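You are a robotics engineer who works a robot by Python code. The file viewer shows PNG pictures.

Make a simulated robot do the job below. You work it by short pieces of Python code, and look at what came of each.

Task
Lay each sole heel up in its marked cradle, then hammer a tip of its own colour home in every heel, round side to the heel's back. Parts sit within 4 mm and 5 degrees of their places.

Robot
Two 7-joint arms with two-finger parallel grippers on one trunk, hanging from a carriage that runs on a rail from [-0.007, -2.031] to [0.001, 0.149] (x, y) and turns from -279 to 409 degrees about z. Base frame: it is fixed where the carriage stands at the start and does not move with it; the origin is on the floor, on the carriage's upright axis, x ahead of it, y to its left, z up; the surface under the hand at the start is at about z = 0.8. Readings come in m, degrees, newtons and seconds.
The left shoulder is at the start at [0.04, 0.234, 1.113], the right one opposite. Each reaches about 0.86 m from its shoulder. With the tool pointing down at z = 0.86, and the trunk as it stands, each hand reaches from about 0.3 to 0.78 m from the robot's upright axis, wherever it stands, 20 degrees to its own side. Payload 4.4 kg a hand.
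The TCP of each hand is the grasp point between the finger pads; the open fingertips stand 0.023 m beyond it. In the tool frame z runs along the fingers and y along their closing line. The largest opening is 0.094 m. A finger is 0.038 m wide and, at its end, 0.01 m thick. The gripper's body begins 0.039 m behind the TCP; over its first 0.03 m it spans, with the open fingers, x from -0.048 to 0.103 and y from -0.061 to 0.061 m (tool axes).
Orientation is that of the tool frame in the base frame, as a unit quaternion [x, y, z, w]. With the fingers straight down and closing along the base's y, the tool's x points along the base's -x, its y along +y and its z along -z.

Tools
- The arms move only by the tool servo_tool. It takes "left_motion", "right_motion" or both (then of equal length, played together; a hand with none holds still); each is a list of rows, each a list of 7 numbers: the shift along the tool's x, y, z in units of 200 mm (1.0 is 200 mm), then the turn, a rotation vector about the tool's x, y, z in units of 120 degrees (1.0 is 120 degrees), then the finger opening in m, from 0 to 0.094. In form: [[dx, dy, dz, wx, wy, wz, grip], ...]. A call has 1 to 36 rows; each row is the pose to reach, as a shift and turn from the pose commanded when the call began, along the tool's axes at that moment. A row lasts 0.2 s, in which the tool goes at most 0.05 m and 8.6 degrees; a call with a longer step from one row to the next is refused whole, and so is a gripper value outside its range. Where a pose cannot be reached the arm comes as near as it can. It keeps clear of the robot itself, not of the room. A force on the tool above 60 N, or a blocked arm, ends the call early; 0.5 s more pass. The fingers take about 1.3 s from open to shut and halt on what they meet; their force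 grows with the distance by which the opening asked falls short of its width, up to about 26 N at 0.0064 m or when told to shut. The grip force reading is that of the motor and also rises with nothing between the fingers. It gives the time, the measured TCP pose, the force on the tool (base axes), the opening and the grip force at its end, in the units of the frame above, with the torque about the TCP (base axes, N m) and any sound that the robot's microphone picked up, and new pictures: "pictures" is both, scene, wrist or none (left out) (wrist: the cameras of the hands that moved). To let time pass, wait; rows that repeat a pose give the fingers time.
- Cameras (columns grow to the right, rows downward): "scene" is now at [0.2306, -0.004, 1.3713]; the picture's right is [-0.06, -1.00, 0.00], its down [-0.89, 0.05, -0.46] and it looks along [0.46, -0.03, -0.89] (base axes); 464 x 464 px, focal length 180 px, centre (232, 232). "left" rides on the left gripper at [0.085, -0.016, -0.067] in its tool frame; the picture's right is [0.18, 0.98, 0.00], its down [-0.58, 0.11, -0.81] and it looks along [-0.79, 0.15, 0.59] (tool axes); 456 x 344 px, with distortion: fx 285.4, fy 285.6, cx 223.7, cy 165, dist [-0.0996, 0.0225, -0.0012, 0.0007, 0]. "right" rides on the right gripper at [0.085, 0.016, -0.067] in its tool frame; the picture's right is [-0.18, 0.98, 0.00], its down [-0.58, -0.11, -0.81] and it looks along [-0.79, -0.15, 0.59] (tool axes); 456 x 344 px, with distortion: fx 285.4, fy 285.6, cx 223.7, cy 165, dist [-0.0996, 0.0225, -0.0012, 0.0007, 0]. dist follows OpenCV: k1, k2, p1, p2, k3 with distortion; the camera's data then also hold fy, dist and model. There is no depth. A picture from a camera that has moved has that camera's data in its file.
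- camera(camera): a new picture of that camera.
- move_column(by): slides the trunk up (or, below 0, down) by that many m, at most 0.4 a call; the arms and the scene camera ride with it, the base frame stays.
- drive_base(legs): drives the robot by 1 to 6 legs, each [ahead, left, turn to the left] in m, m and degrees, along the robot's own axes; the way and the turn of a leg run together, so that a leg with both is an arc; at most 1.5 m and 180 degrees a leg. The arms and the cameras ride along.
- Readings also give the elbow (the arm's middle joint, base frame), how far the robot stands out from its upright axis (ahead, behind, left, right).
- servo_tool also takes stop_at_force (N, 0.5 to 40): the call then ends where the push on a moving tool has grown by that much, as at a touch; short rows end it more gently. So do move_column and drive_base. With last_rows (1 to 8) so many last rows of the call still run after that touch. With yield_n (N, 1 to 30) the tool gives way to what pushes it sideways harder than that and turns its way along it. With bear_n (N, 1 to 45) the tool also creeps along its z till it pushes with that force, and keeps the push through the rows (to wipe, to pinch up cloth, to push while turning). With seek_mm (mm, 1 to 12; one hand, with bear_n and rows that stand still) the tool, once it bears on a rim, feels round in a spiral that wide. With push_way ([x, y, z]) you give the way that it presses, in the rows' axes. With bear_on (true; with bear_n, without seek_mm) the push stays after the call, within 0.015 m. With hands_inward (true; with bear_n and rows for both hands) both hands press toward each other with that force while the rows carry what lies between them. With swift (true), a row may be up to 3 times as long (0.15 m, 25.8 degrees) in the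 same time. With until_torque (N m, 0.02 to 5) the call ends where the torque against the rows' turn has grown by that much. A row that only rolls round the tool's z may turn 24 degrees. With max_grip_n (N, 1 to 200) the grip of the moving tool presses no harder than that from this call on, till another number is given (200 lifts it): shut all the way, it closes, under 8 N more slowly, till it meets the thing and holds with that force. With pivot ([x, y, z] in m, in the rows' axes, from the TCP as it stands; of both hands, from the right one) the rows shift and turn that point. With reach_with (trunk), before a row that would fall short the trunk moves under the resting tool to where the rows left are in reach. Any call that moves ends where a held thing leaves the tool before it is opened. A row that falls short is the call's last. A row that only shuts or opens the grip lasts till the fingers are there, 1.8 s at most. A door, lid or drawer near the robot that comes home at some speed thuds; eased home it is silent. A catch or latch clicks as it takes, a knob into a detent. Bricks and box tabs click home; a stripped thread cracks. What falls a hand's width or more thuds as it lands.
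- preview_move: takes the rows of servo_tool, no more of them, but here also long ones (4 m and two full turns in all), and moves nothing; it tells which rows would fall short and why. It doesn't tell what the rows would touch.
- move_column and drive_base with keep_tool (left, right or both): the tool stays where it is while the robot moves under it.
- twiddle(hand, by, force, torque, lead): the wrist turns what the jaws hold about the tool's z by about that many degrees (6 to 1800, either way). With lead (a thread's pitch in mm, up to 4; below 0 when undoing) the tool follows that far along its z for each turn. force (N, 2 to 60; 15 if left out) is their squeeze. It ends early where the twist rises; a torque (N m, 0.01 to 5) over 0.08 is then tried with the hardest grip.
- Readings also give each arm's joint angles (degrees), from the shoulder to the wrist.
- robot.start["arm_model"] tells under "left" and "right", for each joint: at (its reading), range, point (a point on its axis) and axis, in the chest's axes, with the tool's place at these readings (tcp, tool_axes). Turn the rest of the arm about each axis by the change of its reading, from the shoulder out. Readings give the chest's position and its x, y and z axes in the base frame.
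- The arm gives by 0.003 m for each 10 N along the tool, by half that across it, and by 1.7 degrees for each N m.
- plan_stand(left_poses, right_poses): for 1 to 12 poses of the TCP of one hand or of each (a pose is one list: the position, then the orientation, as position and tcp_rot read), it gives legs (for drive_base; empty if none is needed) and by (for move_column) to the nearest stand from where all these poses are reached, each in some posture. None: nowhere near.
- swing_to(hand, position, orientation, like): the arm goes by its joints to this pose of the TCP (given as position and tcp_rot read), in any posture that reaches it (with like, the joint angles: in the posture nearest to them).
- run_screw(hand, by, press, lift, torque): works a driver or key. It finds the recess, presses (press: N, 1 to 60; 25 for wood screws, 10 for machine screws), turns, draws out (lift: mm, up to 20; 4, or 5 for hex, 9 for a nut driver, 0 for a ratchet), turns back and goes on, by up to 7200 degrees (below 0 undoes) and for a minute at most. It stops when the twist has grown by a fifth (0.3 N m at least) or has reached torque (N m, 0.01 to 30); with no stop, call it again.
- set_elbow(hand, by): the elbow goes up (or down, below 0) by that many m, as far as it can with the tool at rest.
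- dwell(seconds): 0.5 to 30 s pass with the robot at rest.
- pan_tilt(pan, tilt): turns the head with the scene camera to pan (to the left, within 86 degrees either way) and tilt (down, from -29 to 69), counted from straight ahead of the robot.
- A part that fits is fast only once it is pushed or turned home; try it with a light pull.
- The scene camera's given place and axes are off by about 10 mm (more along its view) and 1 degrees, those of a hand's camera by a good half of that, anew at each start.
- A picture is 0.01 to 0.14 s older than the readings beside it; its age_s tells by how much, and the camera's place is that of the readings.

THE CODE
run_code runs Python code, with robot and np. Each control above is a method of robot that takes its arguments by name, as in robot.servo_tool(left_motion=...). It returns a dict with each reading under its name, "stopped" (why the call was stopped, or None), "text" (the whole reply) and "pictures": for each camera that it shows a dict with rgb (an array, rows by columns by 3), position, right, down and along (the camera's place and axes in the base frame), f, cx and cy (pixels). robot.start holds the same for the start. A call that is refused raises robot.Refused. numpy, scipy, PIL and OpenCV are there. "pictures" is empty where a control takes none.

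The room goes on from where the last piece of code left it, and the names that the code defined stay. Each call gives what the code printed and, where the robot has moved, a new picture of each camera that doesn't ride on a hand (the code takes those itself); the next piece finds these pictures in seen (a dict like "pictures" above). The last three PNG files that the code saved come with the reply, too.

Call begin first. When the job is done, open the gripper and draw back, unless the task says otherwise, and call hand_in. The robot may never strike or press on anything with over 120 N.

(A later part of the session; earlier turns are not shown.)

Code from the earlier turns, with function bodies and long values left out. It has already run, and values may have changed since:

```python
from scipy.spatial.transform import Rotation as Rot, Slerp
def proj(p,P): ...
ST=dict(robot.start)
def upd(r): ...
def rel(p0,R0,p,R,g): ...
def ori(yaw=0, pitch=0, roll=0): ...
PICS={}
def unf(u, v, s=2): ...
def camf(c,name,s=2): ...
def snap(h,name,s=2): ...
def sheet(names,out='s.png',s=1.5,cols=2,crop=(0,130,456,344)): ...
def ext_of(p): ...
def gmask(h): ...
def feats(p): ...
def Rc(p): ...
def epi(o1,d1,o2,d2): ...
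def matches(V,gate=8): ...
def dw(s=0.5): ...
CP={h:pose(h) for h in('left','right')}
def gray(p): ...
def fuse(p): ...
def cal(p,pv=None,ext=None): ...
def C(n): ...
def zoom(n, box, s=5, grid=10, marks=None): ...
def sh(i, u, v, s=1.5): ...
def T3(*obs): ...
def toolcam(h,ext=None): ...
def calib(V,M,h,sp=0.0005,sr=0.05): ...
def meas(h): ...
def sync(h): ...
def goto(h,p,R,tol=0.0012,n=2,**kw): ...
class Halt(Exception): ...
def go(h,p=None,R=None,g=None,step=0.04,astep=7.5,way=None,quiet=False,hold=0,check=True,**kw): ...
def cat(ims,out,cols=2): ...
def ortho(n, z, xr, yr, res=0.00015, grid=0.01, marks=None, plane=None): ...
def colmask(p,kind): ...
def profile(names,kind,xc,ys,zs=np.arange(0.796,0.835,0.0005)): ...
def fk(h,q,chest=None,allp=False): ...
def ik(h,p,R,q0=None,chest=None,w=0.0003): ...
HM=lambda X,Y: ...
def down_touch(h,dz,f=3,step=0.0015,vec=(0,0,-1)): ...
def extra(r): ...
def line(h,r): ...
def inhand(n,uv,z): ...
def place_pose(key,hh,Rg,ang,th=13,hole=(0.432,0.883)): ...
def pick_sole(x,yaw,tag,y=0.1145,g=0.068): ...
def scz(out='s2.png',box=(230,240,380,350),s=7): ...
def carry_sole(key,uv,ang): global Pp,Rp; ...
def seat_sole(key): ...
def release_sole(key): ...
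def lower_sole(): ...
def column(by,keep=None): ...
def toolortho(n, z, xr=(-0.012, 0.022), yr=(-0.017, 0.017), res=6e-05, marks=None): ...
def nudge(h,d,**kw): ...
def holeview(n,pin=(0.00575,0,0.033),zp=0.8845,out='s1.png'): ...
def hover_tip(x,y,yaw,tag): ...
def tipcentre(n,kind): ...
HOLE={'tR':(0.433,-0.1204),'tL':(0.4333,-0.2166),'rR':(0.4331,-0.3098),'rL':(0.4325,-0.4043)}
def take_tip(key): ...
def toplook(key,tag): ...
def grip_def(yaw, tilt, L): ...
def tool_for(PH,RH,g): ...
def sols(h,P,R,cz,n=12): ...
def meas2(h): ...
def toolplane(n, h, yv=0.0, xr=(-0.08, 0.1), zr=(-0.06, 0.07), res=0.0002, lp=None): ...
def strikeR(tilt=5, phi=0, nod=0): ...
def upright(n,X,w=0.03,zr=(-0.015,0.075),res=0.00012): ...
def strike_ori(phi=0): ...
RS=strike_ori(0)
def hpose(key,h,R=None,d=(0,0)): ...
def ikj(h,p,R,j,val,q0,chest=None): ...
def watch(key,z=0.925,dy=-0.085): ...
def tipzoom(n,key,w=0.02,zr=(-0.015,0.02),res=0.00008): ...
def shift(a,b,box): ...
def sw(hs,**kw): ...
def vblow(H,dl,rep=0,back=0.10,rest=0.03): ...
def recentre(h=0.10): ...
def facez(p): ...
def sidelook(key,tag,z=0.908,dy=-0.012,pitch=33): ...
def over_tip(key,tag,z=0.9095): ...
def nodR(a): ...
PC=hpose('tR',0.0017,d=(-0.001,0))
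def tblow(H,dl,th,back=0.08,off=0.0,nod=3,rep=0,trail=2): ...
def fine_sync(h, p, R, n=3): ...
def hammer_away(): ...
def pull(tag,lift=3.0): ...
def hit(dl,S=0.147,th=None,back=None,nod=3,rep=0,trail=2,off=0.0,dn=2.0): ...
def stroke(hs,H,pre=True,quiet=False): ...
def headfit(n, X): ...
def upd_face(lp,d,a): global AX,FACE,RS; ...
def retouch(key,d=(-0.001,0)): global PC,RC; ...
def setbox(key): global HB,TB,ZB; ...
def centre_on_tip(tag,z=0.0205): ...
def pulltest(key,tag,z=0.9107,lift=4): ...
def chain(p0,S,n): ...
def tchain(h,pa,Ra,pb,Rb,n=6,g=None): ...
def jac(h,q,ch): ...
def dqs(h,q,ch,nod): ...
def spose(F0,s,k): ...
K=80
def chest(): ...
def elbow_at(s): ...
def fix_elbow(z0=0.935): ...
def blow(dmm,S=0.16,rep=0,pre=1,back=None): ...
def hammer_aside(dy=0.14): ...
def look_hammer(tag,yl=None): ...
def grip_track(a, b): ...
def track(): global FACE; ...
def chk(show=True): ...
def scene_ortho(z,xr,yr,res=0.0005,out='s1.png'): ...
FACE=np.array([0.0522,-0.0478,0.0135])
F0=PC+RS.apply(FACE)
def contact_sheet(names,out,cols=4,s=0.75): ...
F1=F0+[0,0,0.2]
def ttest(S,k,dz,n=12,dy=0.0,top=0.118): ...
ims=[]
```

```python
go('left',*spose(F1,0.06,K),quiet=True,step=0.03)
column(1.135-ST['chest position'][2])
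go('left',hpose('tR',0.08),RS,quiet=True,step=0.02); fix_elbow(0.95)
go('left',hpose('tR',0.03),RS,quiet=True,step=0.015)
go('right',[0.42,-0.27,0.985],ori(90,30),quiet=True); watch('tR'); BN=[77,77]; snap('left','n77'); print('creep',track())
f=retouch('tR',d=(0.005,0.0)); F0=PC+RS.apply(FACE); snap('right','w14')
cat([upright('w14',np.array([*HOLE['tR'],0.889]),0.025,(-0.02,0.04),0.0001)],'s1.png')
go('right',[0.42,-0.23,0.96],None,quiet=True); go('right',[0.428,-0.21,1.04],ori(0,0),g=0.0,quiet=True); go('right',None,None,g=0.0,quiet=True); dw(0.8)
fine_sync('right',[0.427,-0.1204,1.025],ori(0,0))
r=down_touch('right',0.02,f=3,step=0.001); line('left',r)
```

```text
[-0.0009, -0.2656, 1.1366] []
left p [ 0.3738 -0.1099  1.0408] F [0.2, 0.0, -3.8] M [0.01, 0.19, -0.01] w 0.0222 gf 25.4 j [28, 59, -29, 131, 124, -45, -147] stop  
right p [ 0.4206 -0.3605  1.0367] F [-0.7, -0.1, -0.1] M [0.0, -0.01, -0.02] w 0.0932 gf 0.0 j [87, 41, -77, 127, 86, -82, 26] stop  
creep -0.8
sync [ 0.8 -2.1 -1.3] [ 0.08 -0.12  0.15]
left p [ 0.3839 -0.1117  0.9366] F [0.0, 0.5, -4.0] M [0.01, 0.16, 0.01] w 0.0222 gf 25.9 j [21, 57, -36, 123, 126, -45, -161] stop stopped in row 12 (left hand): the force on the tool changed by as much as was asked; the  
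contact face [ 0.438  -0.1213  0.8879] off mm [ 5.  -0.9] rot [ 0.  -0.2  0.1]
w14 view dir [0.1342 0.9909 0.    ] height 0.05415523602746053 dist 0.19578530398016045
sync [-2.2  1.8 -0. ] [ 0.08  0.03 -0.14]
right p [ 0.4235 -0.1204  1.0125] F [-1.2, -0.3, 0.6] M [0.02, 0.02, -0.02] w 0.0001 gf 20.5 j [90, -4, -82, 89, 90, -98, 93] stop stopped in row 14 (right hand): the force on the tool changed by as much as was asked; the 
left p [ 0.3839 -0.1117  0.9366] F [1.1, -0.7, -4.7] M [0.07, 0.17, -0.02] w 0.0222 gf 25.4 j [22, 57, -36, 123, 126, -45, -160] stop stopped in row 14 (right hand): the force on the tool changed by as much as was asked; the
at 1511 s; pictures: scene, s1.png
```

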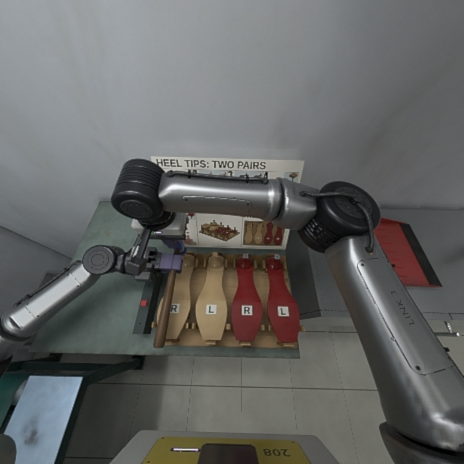

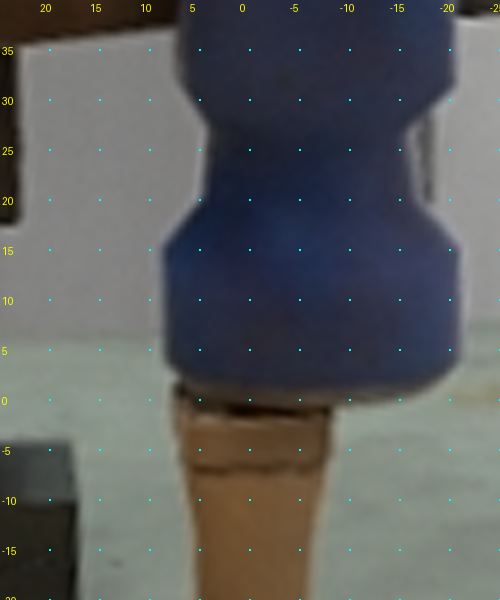

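```python
def show(r,t=''): print(t,'R',r['right_ft_force'],'L',r['left_ft_force'],r['left_moment'],r['left_grip_width'],'z',r['right_position'][2],r['left_position'][2],'sum',round(r['right_ft_force'][2]+r['left_ft_force'][2]+4.8,1),extra(r))
nudge('left',(0,0,-2),step=0.001)
for i in range(9):
    nudge('right',(0,0,-4.0 if ST['right_ft_force'][2]<32 else -2.0),step=0.001); r=dw(0.5); show(r)
    if r['right_ft_force'][2]>45: break
pl=CP['left'][0].copy(); a=0; dz=0
for i in range(12):
    dz+=0.0015; a=float(np.clip(a+0.7-0.12*(ST['right_ft_force'][0]+2),0,8))
    go('left',pl-[0,0,dz],Rot.from_euler('y',a,degrees=True)*RS,step=0.001,astep=0.5,quiet=True,check=False); r=dw(0.5); show(r,'dz %.1f a %.1f'%(dz*1e3,a))
    if r['left_ft_force'][2]>41 or r['left_grip_width']>0.0245 or r['right_ft_force'][2]+r['left_ft_force'][2]>92: break
snap('left','n78'); sheet(['n77','n78'],'s1.png',crop=(0,60,456,344))
```

```text
R [0.0, -1.7, 7.5] L [-1.9, 1.0, 0.7] [-0.04, -0.05, 0.04] 0.0222 z 1.0129 0.9361 sum 13.0 []
 R [0.8, -2.1, 17.3] L [-0.9, 0.9, -1.4] [0.07, 0.0, -0.04] 0.0222 z 1.0127 0.936 sum 20.7 []
 R [-1.5, -1.1, 24.9] L [-1.3, 0.7, -1.4] [0.14, 0.12, 0.03] 0.0222 z 1.0128 0.9361 sum 28.3 []
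 R [-0.9, -3.1, 33.4] L [-1.9, 1.9, -2.0] [0.05, 0.07, 0.03] 0.0222 z 1.0127 0.936 sum 36.2 []
 R [-1.4, -2.2, 37.6] L [-2.0, 0.7, -1.7] [0.19, 0.18, -0.02] 0.0222 z 1.0126 0.9358 sum 40.7 []
 R [0.0, -3.8, 40.4] L [-2.2, 2.3, -3.5] [0.04, 0.17, 0.05] 0.0222 z 1.0126 0.9359 sum 41.7 []
 R [-1.9, -2.8, 45.0] L [-1.6, 0.9, -3.0] [0.09, 0.21, 0.03] 0.0222 z 1.0132 0.9359 sum 46.8 []
 R [-4.4, -4.0, 50.7] L [-1.3, 1.7, -2.4] [0.08, 0.32, 0.05] 0.0222 z 1.0125 0.9362 sum 53.1 []
dz 1.5 a 1.0 R [-2.8, -3.9, 50.7] L [0.6, 1.3, 3.3] [0.01, -0.05, 0.02] 0.0222 z 1.0124 0.9365 sum 58.8 []
dz 3.0 a 1.8 R [-3.0, -3.6, 50.1] L [-1.1, 1.2, 6.3] [-0.01, -0.15, 0.01] 0.0222 z 1.0124 0.9365 sum 61.2 []
dz 4.5 a 2.6 R [-4.7, -3.9, 50.8] L [-4.0, 2.2, 10.6] [0.05, -0.18, -0.08] 0.0222 z 1.011 0.9348 sum 66.2 []
dz 6.0 a 3.6 R [-4.6, -3.6, 49.4] L [-3.0, 0.1, 17.3] [0.01, -0.52, -0.03] 0.0223 z 1.011 0.9346 sum 71.5 []
dz 7.5 a 4.6 R [-2.6, -2.1, 50.3] L [-3.4, 0.9, 19.2] [-0.02, -0.73, -0.14] 0.0222 z 1.0127 0.9356 sum 74.3 []
dz 9.0 a 5.4 R [-2.2, -2.0, 49.1] L [-4.3, 0.3, 22.7] [-0.07, -0.84, -0.06] 0.0222 z 1.0126 0.9357 sum 76.6 []
dz 10.5 a 6.1 R [-1.8, -2.8, 49.3] L [-4.0, 0.0, 24.3] [-0.11, -1.0, -0.08] 0.0225 z 1.0122 0.9358 sum 78.4 []
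dz 12.0 a 6.8 R [-2.7, -2.1, 48.7] L [-6.2, -0.1, 30.9] [-0.14, -1.2, -0.11] 0.0228 z 1.0121 0.9354 sum 84.4 []
dz 13.5 a 7.6 R [-2.3, -2.3, 48.5] L [-8.2, 0.9, 34.7] [-0.18, -1.25, -0.04] 0.0239 z 1.0123 0.9349 sum 88.0 []
dz 15.0 a 8.0 R [-2.1, -1.6, 48.6] L [-9.5, 0.8, 36.9] [-0.18, -1.24, -0.07] 0.0241 z 1.0122 0.9346 sum 90.3 []
dz 16.5 a 8.0 R [-5.8, -2.6, 48.7] L [-6.8, 0.3, 39.8] [-0.23, -1.18, -0.02] 0.0246 z 1.0112 0.9343 sum 93.3 []
at 1537 s; pictures: scene, s1.png
```

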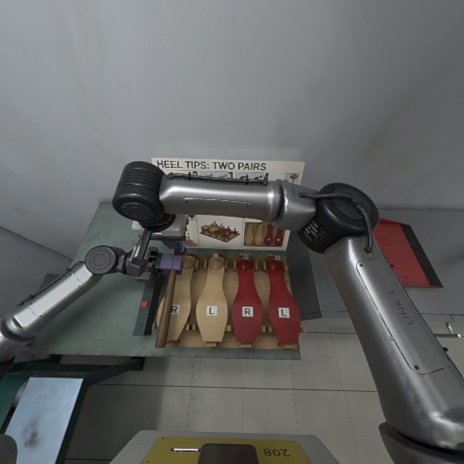

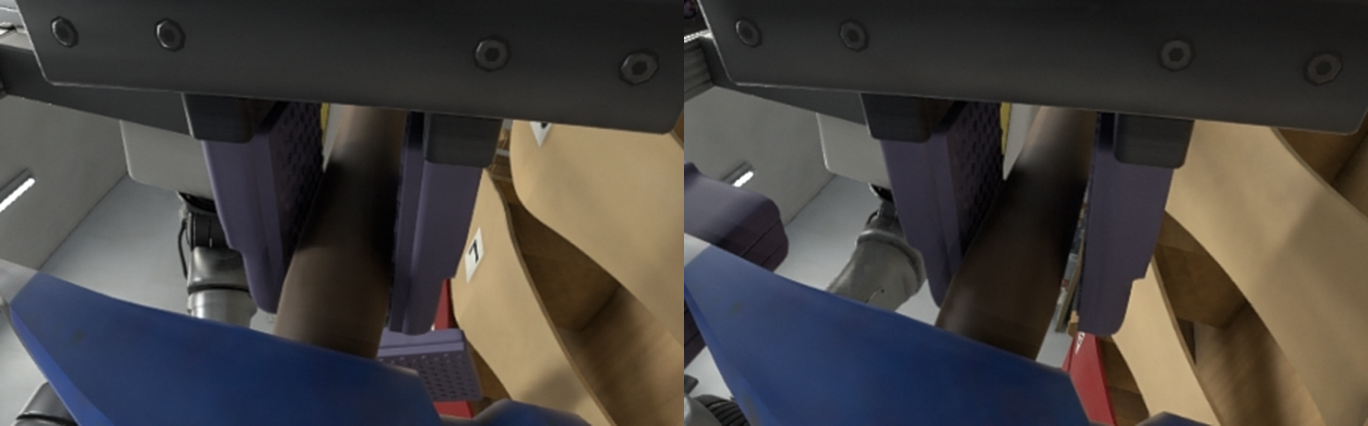

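```python
for i in range(4):
    nudge('right',(0,0,-1.0),step=0.001); r=dw(0.5); show(r)
    if r['right_ft_force'][2]>54.5: break
nudge('left',(0,0,-1.2),step=0.001); r=dw(1.0); show(r)
go('left',pl,RS,step=0.0015,astep=0.7,quiet=True,check=False); r=dw(0.5); show(r)
go('right',[0.427,-0.1204,1.04],None,step=0.004,quiet=True,check=False); show(ST)
go('right',[0.42,-0.23,1.03],ori(20,0),g=0.06,quiet=True)
go('left',PC+[0,0,0.07],RS,quiet=True,step=0.01,check=False); BN=[79,79]; snap('left','n79'); print(track())
hammer_aside()
a=toplook('tR','tk5')
pulltest('tR','y13')
b=toplook('tR','tk6'); cat([a,b],'s2.png')
```

```text
R [-5.4, -2.0, 47.2] L [-7.5, 0.9, 38.1] [-0.2, -1.2, -0.03] 0.0249 z 1.0112 0.9342 sum 90.1 []
 R [-5.8, -2.0, 50.0] L [-6.9, 2.5, 38.0] [-0.23, -1.19, -0.02] 0.0249 z 1.0111 0.9327 sum 92.8 []
 R [-5.6, -1.7, 52.5] L [-7.5, 1.2, 37.6] [-0.17, -1.2, -0.02] 0.0249 z 1.0111 0.9325 sum 94.9 []
 R [-4.4, -2.5, 53.8] L [-8.2, 2.3, 36.7] [-0.25, -1.22, 0.02] 0.025 z 1.011 0.9324 sum 95.3 []
 R [-4.6, -1.8, 53.5] L [-9.0, 2.1, 41.0] [-0.27, -1.21, 0.0] 0.025 z 1.0122 0.9323 sum 99.3 []
 R [0.8, -4.4, 55.0] L [-0.7, 1.9, -6.7] [0.08, 0.1, -0.02] 0.022 z 1.0126 0.9338 sum 53.1 []
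 R [-0.1, 0.5, -0.2] L [-0.2, 0.8, 0.9] [0.02, -0.07, 0.01] 0.022 z 1.0414 0.9353 sum 5.5 []
-0.3
left p [0.3644 0.0191 1.0179] F [-0.4, -0.6, -4.1] M [0.01, 0.15, -0.03] w 0.022 gf 25.5 j [1, 58, 7, 122, 135, -70, -154] stop  
[0.0772, 0.2874, 0.9385]
sync [0.8 0.2 1.3] [0.23 0.22 0.14]
[ 0.4386 -0.1204  0.9106] 2.8499999999999996 16.3
right p [ 0.4385 -0.1197  0.9103] F [-0.1, 0.3, 0.8] M [0.04, -0.05, 0.0] w 0.0143 gf 7.1 j [85, -4, -92, 86, 85, -88, 90] stop  
right p [ 0.4391 -0.1207  0.9129] F [-0.9, 0.1, -1.8] M [0.03, 0.05, 0.0] w 0.0143 gf 6.2 j [85, -4, -91, 86, 85, -89, 90] stop
at 1579 s; pictures: scene, s1.png, s2.png
```

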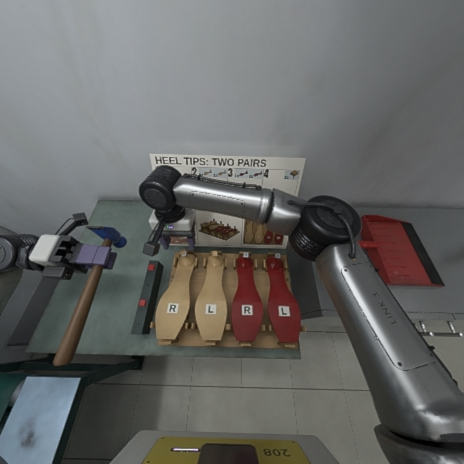

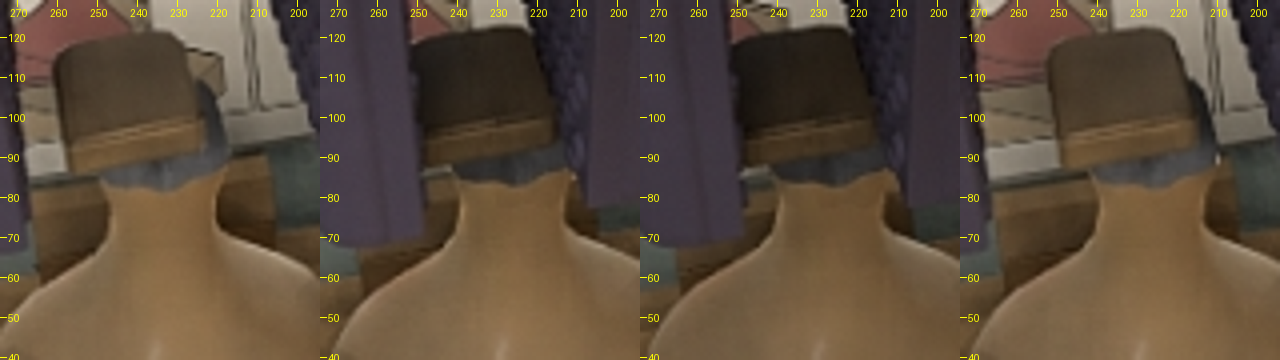

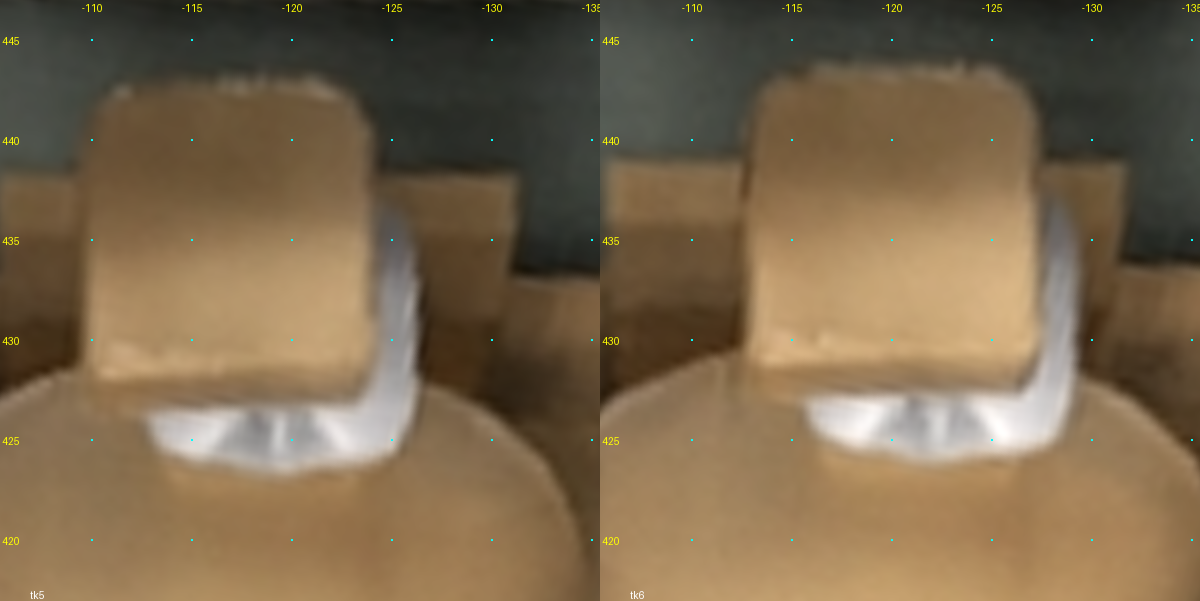

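```python
go('right',[0.424,-0.14,0.965],ori(45,15),g=0.094,quiet=True)
a=sidelook('tR','z5'); sheet(['z1','z5'],'s2.png',s=1.5,crop=(0,130,456,344))
ims=[]
for n in ('z1','z5'):
    ims.append(upright(n,np.array([0.433,-0.1274,0.884]),0.018,(-0.012,0.014),0.00005))
cat(ims,'s1.png')
cat([zoom('y13'+n,(185,20,285,130),3) for n in'abcd'],'s3.png',4)
print(shift('y13b','y13c',(205,30,265,70)),shift('y13b','y13c',(222,90,245,118)),shift('y12b','y12c',(205,30,265,70)))
```

```text
z5 view dir [0.1889 0.982  0.    ] height 0.037474816049150705 dist 0.11759118903344618
z1 view dir [0.186  0.9826 0.    ] height 0.04402390897351527 dist 0.11793802274805255
z5 view dir [0.1889 0.982  0.    ] height 0.037474816049150705 dist 0.11759118903344615
[0.95, 0.4] [-0.43, -0.16] [-1.38, -4.82]
at 1587 s; pictures: scene, s2.png, s1.png, s3.png
```

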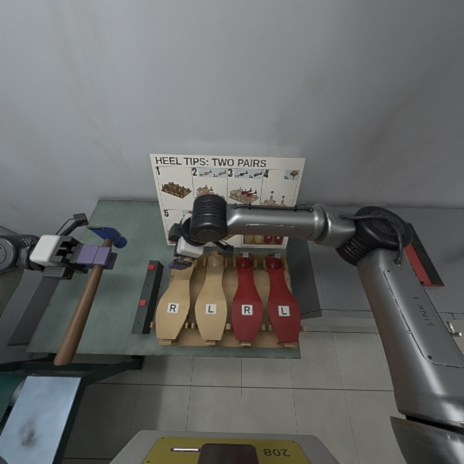

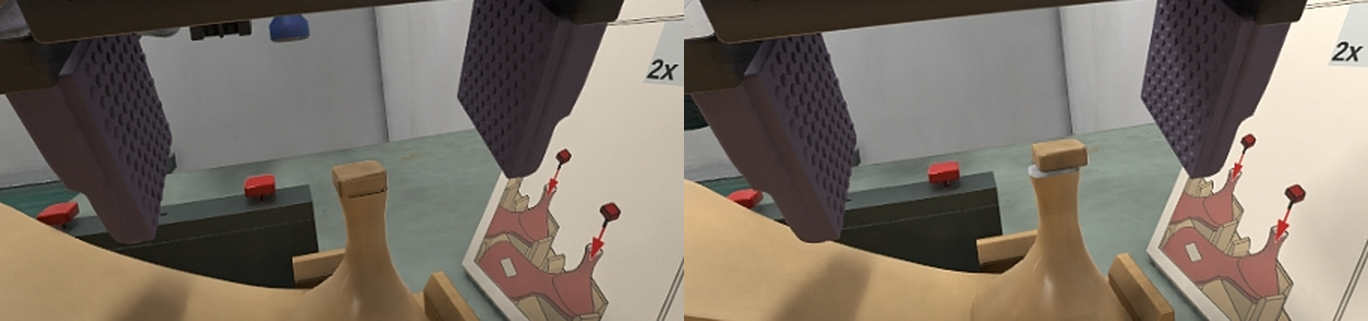

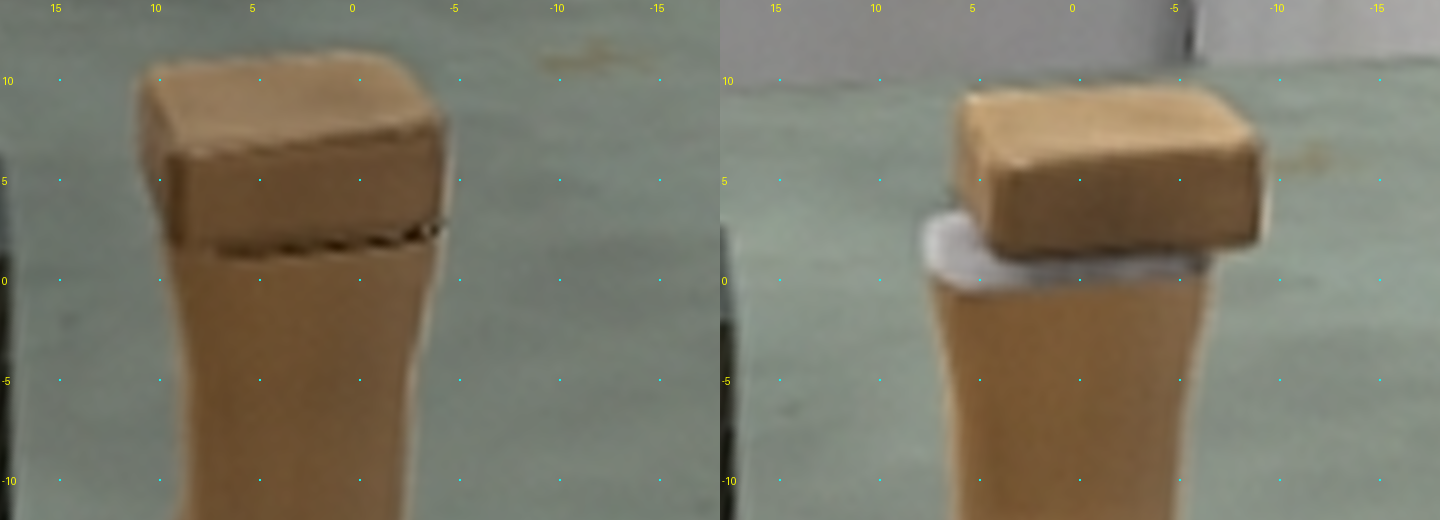

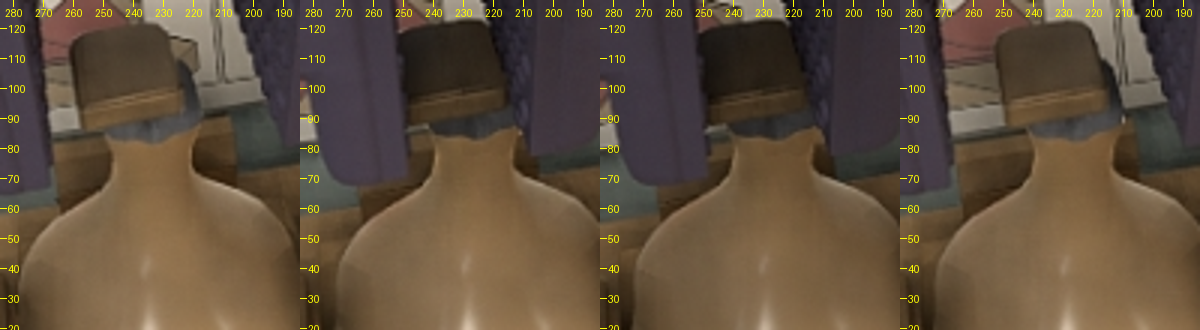

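```python
go('right',[0.43,-0.125,0.965],ori(20,0),g=0.034,quiet=True); R=ori(0,0); P=np.array([0.438,-0.1207,0.9050])
go('right',P+[0,0,0.035],R,quiet=True,step=0.015); fine_sync('right',P+[0,0,0.016],R)
go('right',P,R,step=0.003,stop_at_force=4,quiet=True,hold=1); dw(); snap('right','j0'); print(fuse(PICS['j0'])['tp2'])
go('right',None,None,g=0.0,max_grip_n=5,quiet=True); r=dw(1.5); line('right',r); snap('right','j1')
r=dw(3); line('right',r); snap('right','j2')
cat([zoom(n,(190,50,280,145),5) for n in('j0','j1','j2')],'s1.png',3)
```

```text
sync [ 2.4  0.3 -0.5] [ 0.2  -0.07  0.13]
[ 0.4379 -0.1208  0.9042]
right p [ 0.4378 -0.1212  0.9046] F [-0.7, -1.4, 0.1] M [0.02, 0.04, 0.0] w 0.017 gf 3.6 j [85, -4, -93, 86, 85, -87, 90] stop  
right p [ 0.4378 -0.1212  0.9046] F [0.2, -0.4, -1.3] M [0.04, 0.03, -0.01] w 0.017 gf 3.2 j [85, -4, -93, 86, 85, -87, 90] stop
at 1609 s; pictures: scene, s1.png
```

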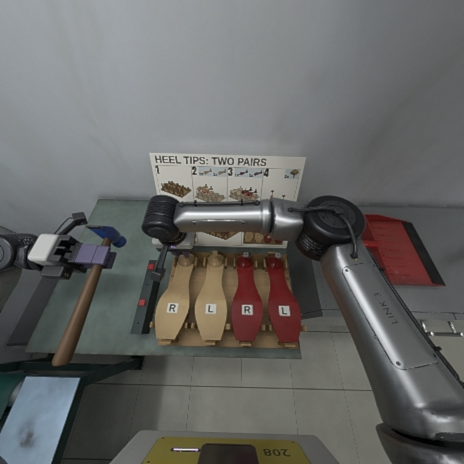

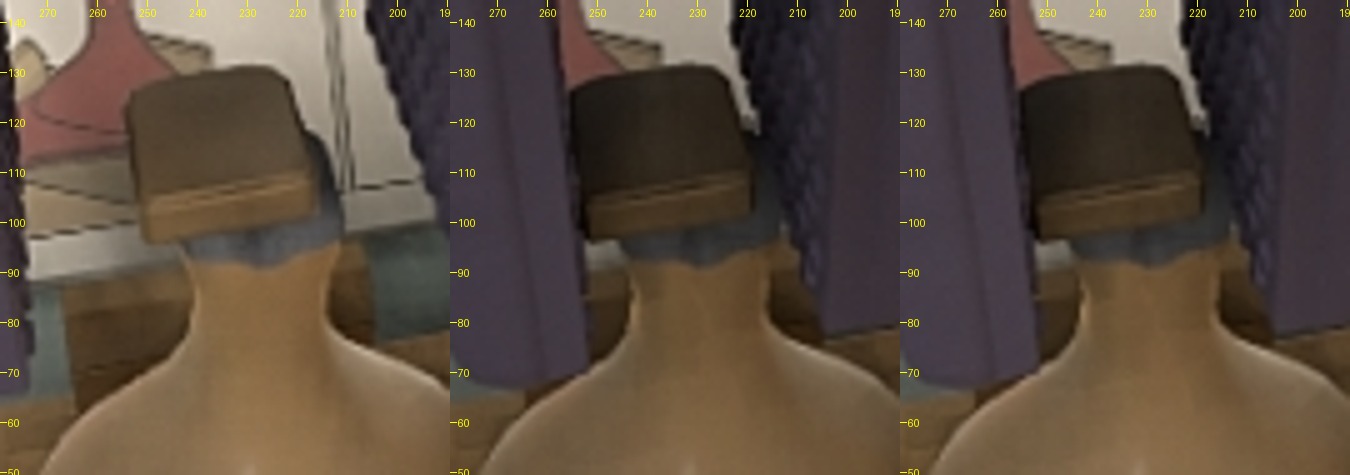

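```python
names=[]
for f in (10,16,200):
    upd(robot.servo_tool(right_motion=[[0,0,0,0,0,0,0]]*4,max_grip_n=f)); r=dw(2.0); line('right',r); snap('right','j%d'%f); names.append('j%d'%f)
    if r['right_grip_width']<0.0148: break
cat([zoom(n,(190,50,280,145),5) for n in names],'s1.png',3)
```

```text
right p [ 0.4382 -0.1215  0.9047] F [-1.4, -1.0, -2.4] M [-0.01, 0.05, -0.05] w 0.0168 gf 9.2 j [85, -4, -93, 86, 85, -87, 90] stop  
right p [ 0.4383 -0.1215  0.9045] F [-1.3, 0.5, 0.4] M [0.06, 0.02, 0.03] w 0.0164 gf 15.1 j [85, -4, -93, 86, 85, -87, 90] stop  
right p [ 0.4385 -0.1217  0.9049] F [-1.7, 0.0, -1.2] M [0.06, 0.04, 0.05] w 0.0162 gf 25.5 j [85, -4, -93, 86, 86, -87, 90] stop
at 1622 s; pictures: scene, s1.png
```

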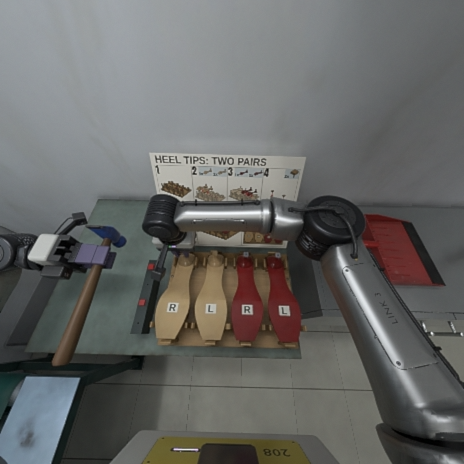

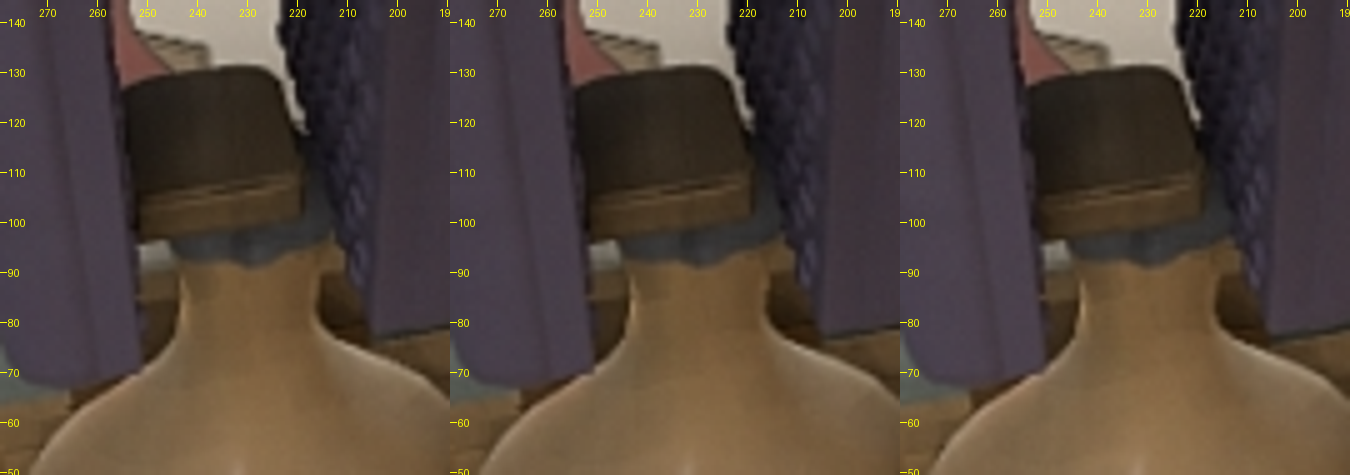

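```python
def relshift(a,b):
    t=shift(a,b,(224,97,250,112)); h=shift(a,b,(219,74,240,95)); return t,h
print('j1->j200',relshift('j1','j200'))
r=dw(20); line('right',r); snap('right','j3'); print('j200->j3',relshift('j200','j3'))
go('right',None,None,g=0.03,quiet=True); dw(1.0); snap('right','j4'); print('j0->j4',relshift('j0','j4'))
cat([zoom(n,(190,50,280,145),5) for n in('j0','j3','j4')],'s1.png',3)
```

```text
j1->j200 ([-1.49, -0.02], [0.14, -0.03])
right p [ 0.4382 -0.1219  0.9051] F [-1.0, 0.6, -0.9] M [0.0, -0.01, 0.01] w 0.0157 gf 25.9 j [85, -4, -93, 86, 86, -87, 90] stop  
j200->j3 ([-0.57, -0.38], [0.17, 0.07])
j0->j4 ([0.16, -3.41], [1.76, -2.11])
at 1646 s; pictures: scene, s1.png
```

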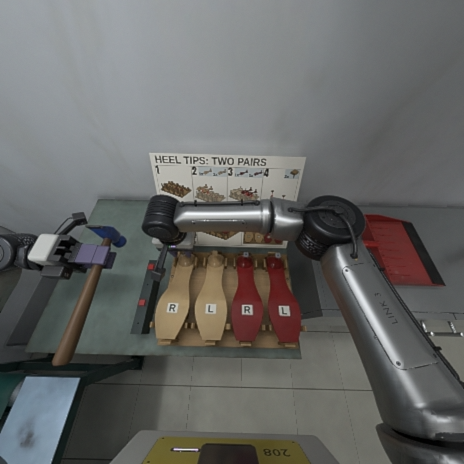

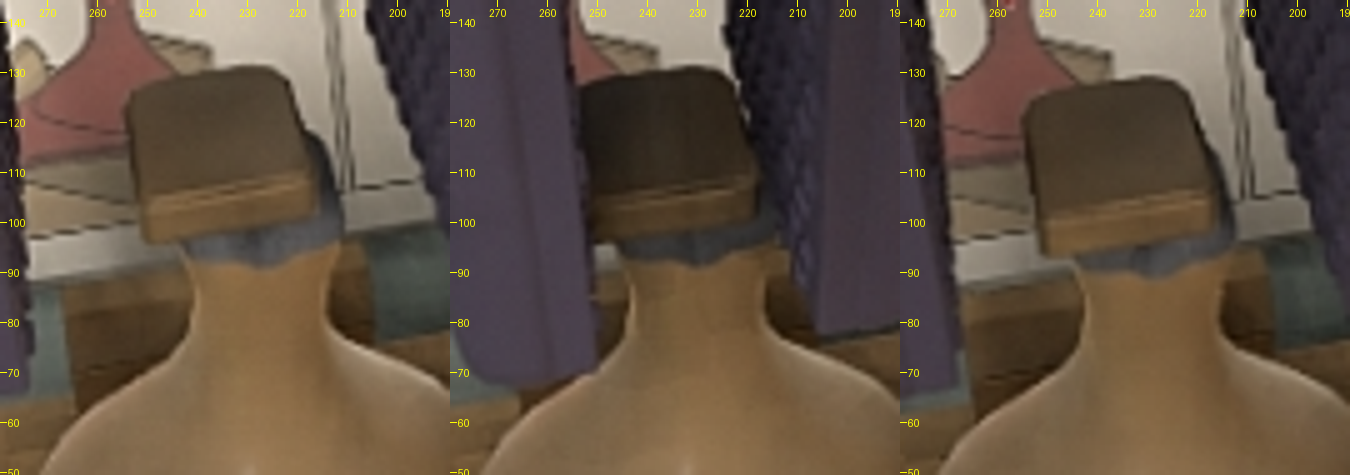

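```python
names=[]
for i in range(6):
    go('right',None,None,g=0.0,max_grip_n=200,quiet=True); r=dw(1.0); w0=r['right_grip_width']
    if w0>0.0146: r=dw(15)
    w1=r['right_grip_width']
    go('right',None,None,g=0.024,quiet=True); dw(0.6); n='jj%d'%i; snap('right',n); names.append(n); print(i,w0,w1,r['right_ft_force'])
    if w1<0.0143: break
cat([zoom(n,(190,50,280,145),5) for n in names],'s1.png',3)
```

```text
0 0.0155 0.0155 [-0.6, 0.2, 0.3]
1 0.0156 0.014 [-1.1, -0.2, 1.2]
at 1692 s; pictures: scene, s1.png
```

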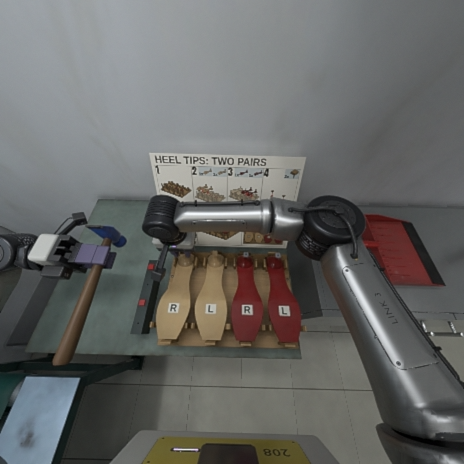

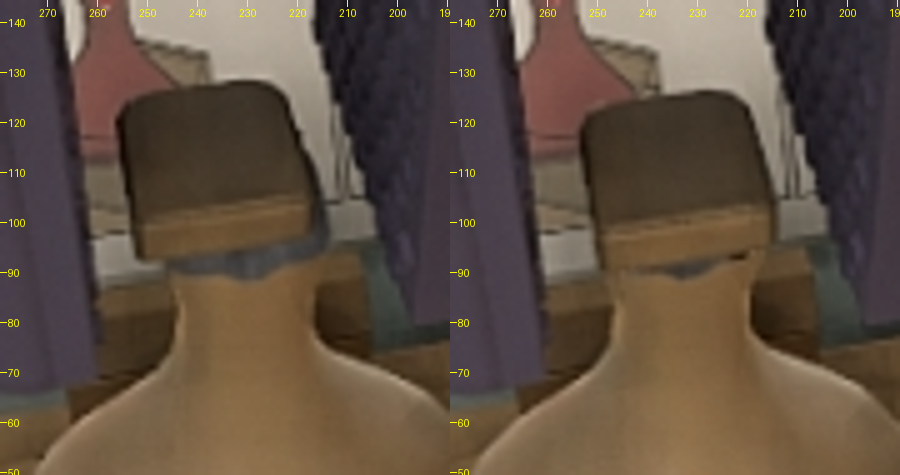

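```python
nudge('right',(0,0,45),step=0.015)
a=toplook('tR','tk7')
pulltest('tR','y14')
b=toplook('tR','tk8'); cat([a,b],'s2.png')
```

```text
sync [1.2 0.6 0.5] [-0.23  0.11  0.24]
[ 0.437  -0.1213  0.9106] 0.5 14.8
(np.float64(0.4499999999999993), np.float64(14.7))
right p [ 0.4367 -0.1208  0.9107] F [-0.3, 0.0, 0.3] M [0.01, 0.01, 0.0] w 0.0146 gf 6.7 j [84, -4, -92, 87, 84, -88, 91] stop  
right p [ 0.4367 -0.1186  0.9149] F [0.7, -0.4, -0.5] M [0.0, -0.02, -0.03] w 0.0146 gf 6.5 j [85, -4, -91, 87, 84, -89, 91] stop
at 1718 s; pictures: scene, s1.png, s2.png
```

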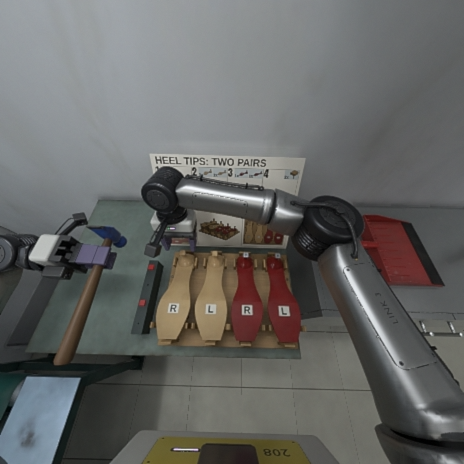

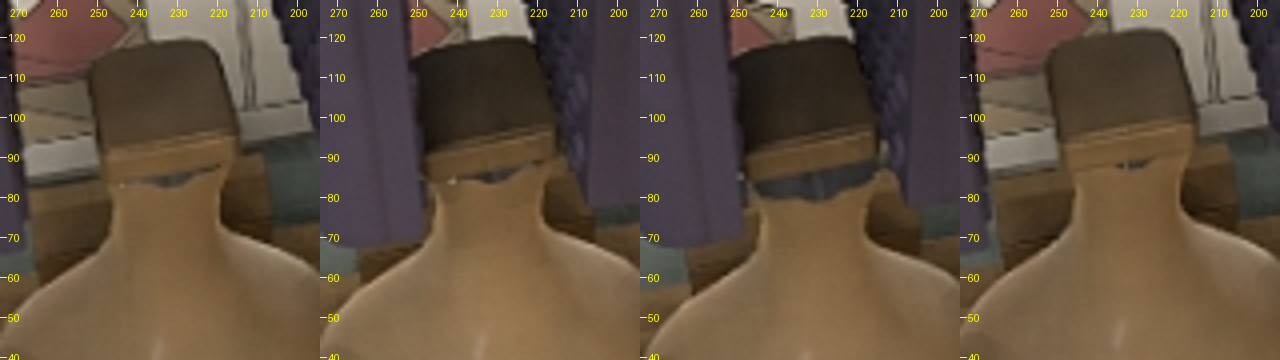

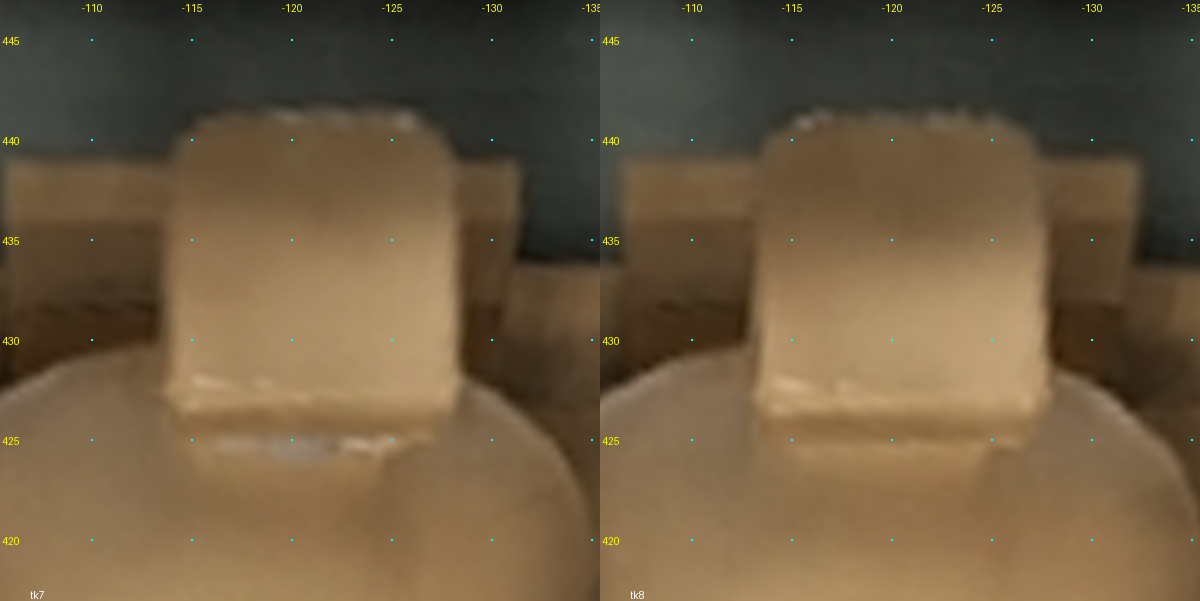

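```python
def drive(dy):
    r=upd(robot.drive_base(legs=[[0,dy,0]])); print(r['robot x, y, heading'],r['chest position'],r['stopped'],extra(r))
    for h in CP: sync(h)
go('right',[0.42,-0.33,1.0],ori(80,30),g=0.094,quiet=True)
go('left',hpose('tR',0.10),RS,quiet=True,step=0.02); fix_elbow(0.95)
drive(-0.096); F0=np.array([*HOLE['tL'],0.889])
go('left',hpose('tL',0.04),RS,quiet=True,step=0.015); fix_elbow(0.95)
go('right',[0.42,-0.36,0.985],ori(90,30),quiet=True); watch('tL'); BN=[80,80]; snap('left','n80'); print('creep',track())
f=retouch('tL',d=(0.001,0.0)); F0=PC+RS.apply(FACE); snap('right','w15'); snap('left','w15l')
cat([upright('w15',np.array([*HOLE['tL'],0.889]),0.025,(-0.02,0.04),0.0001)],'s1.png'); sheet(['w15'],'s2.png',s=2.5,crop=(0,60,456,344))
go('left',*spose(F0,0.03,K),quiet=True,step=0.01)
```

```text
[0.0011, -0.363, -0.5] [-0.002, -0.3619, 1.1205] None []
creep -1.3
sync [-0.7  0.4 -0.6] [ 0.21 -0.19 -0.07]
left p [ 0.38   -0.2066  0.9367] F [0.1, 0.0, -3.5] M [0.02, 0.07, 0.0] w 0.0227 gf 25.7 j [22, 58, -37, 125, 128, -44, -160] stop stopped in row 13 (left hand): the force on the tool changed by as much as was asked; the  
contact face [ 0.4342 -0.2176  0.8874] off mm [ 0.9 -1. ] rot [-0.2  0.1 -0.1]
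w15 view dir [0.1303 0.9915 0.    ] height 0.056034936487335374 dist 0.19529314661903677
at 1739 s; pictures: scene, s1.png, s2.png
```

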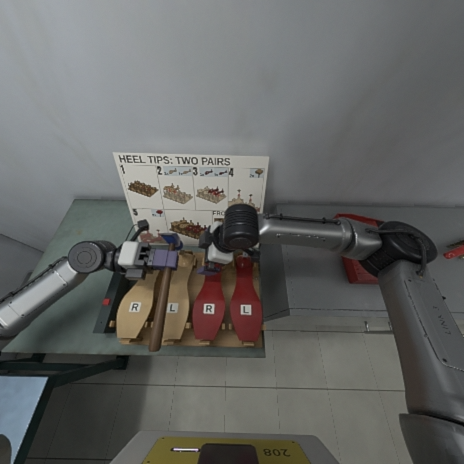

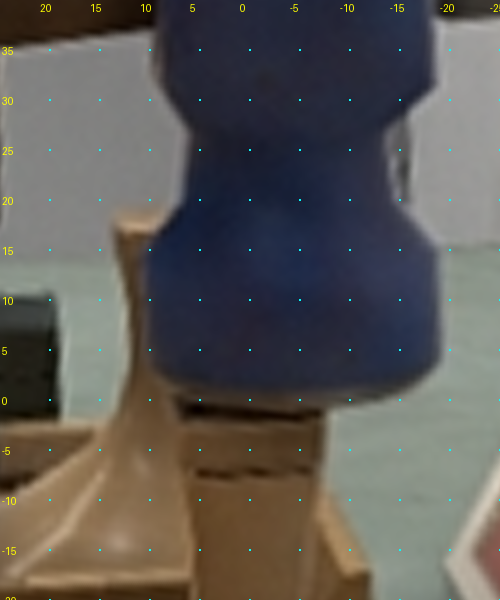

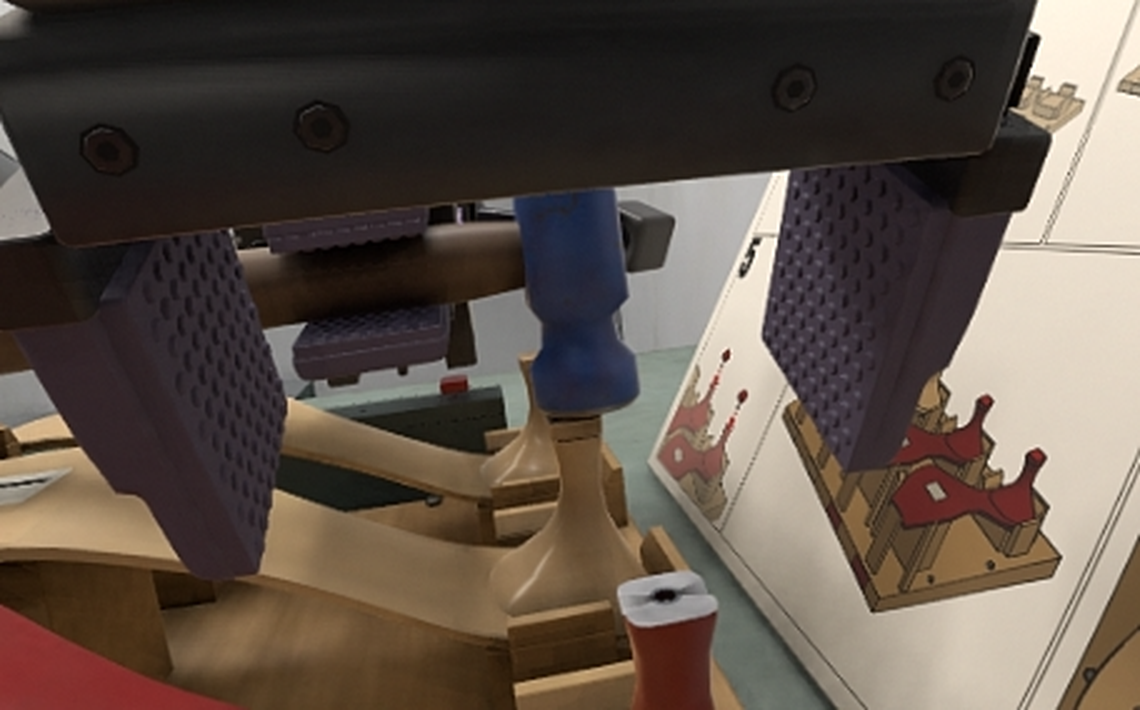

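```python
go('left',*spose(F0,0.08,0),quiet=True,step=0.02); p=CP['right'][0]; go('right',[p[0],p[1]-0.02,0.975],None,quiet=True)
lp,X=look_hammer('hf5'); line('left',ST); snap('left','n81'); print(grip_track('n70','n81')*0.275,FACE)
```

```text
hf5b view dir [0.6858 0.7278 0.    ] height 0.022783023502529143 dist 0.2156616712604449
hf5a view dir [0.0478 0.9989 0.    ] height 0.03604600684869419 dist 0.19692600745587213
left p [ 0.3513 -0.1652  1.0026] F [-0.2, -0.1, -5.1] M [0.06, 0.17, 0.01] w 0.0227 gf 26.0 j [13, 66, -19, 132, 135, -48, -156] stop  
-1.310453273390464 [ 0.0519 -0.0478  0.0192]
at 1749 s; pictures: scene, s1.png, s2.png
```

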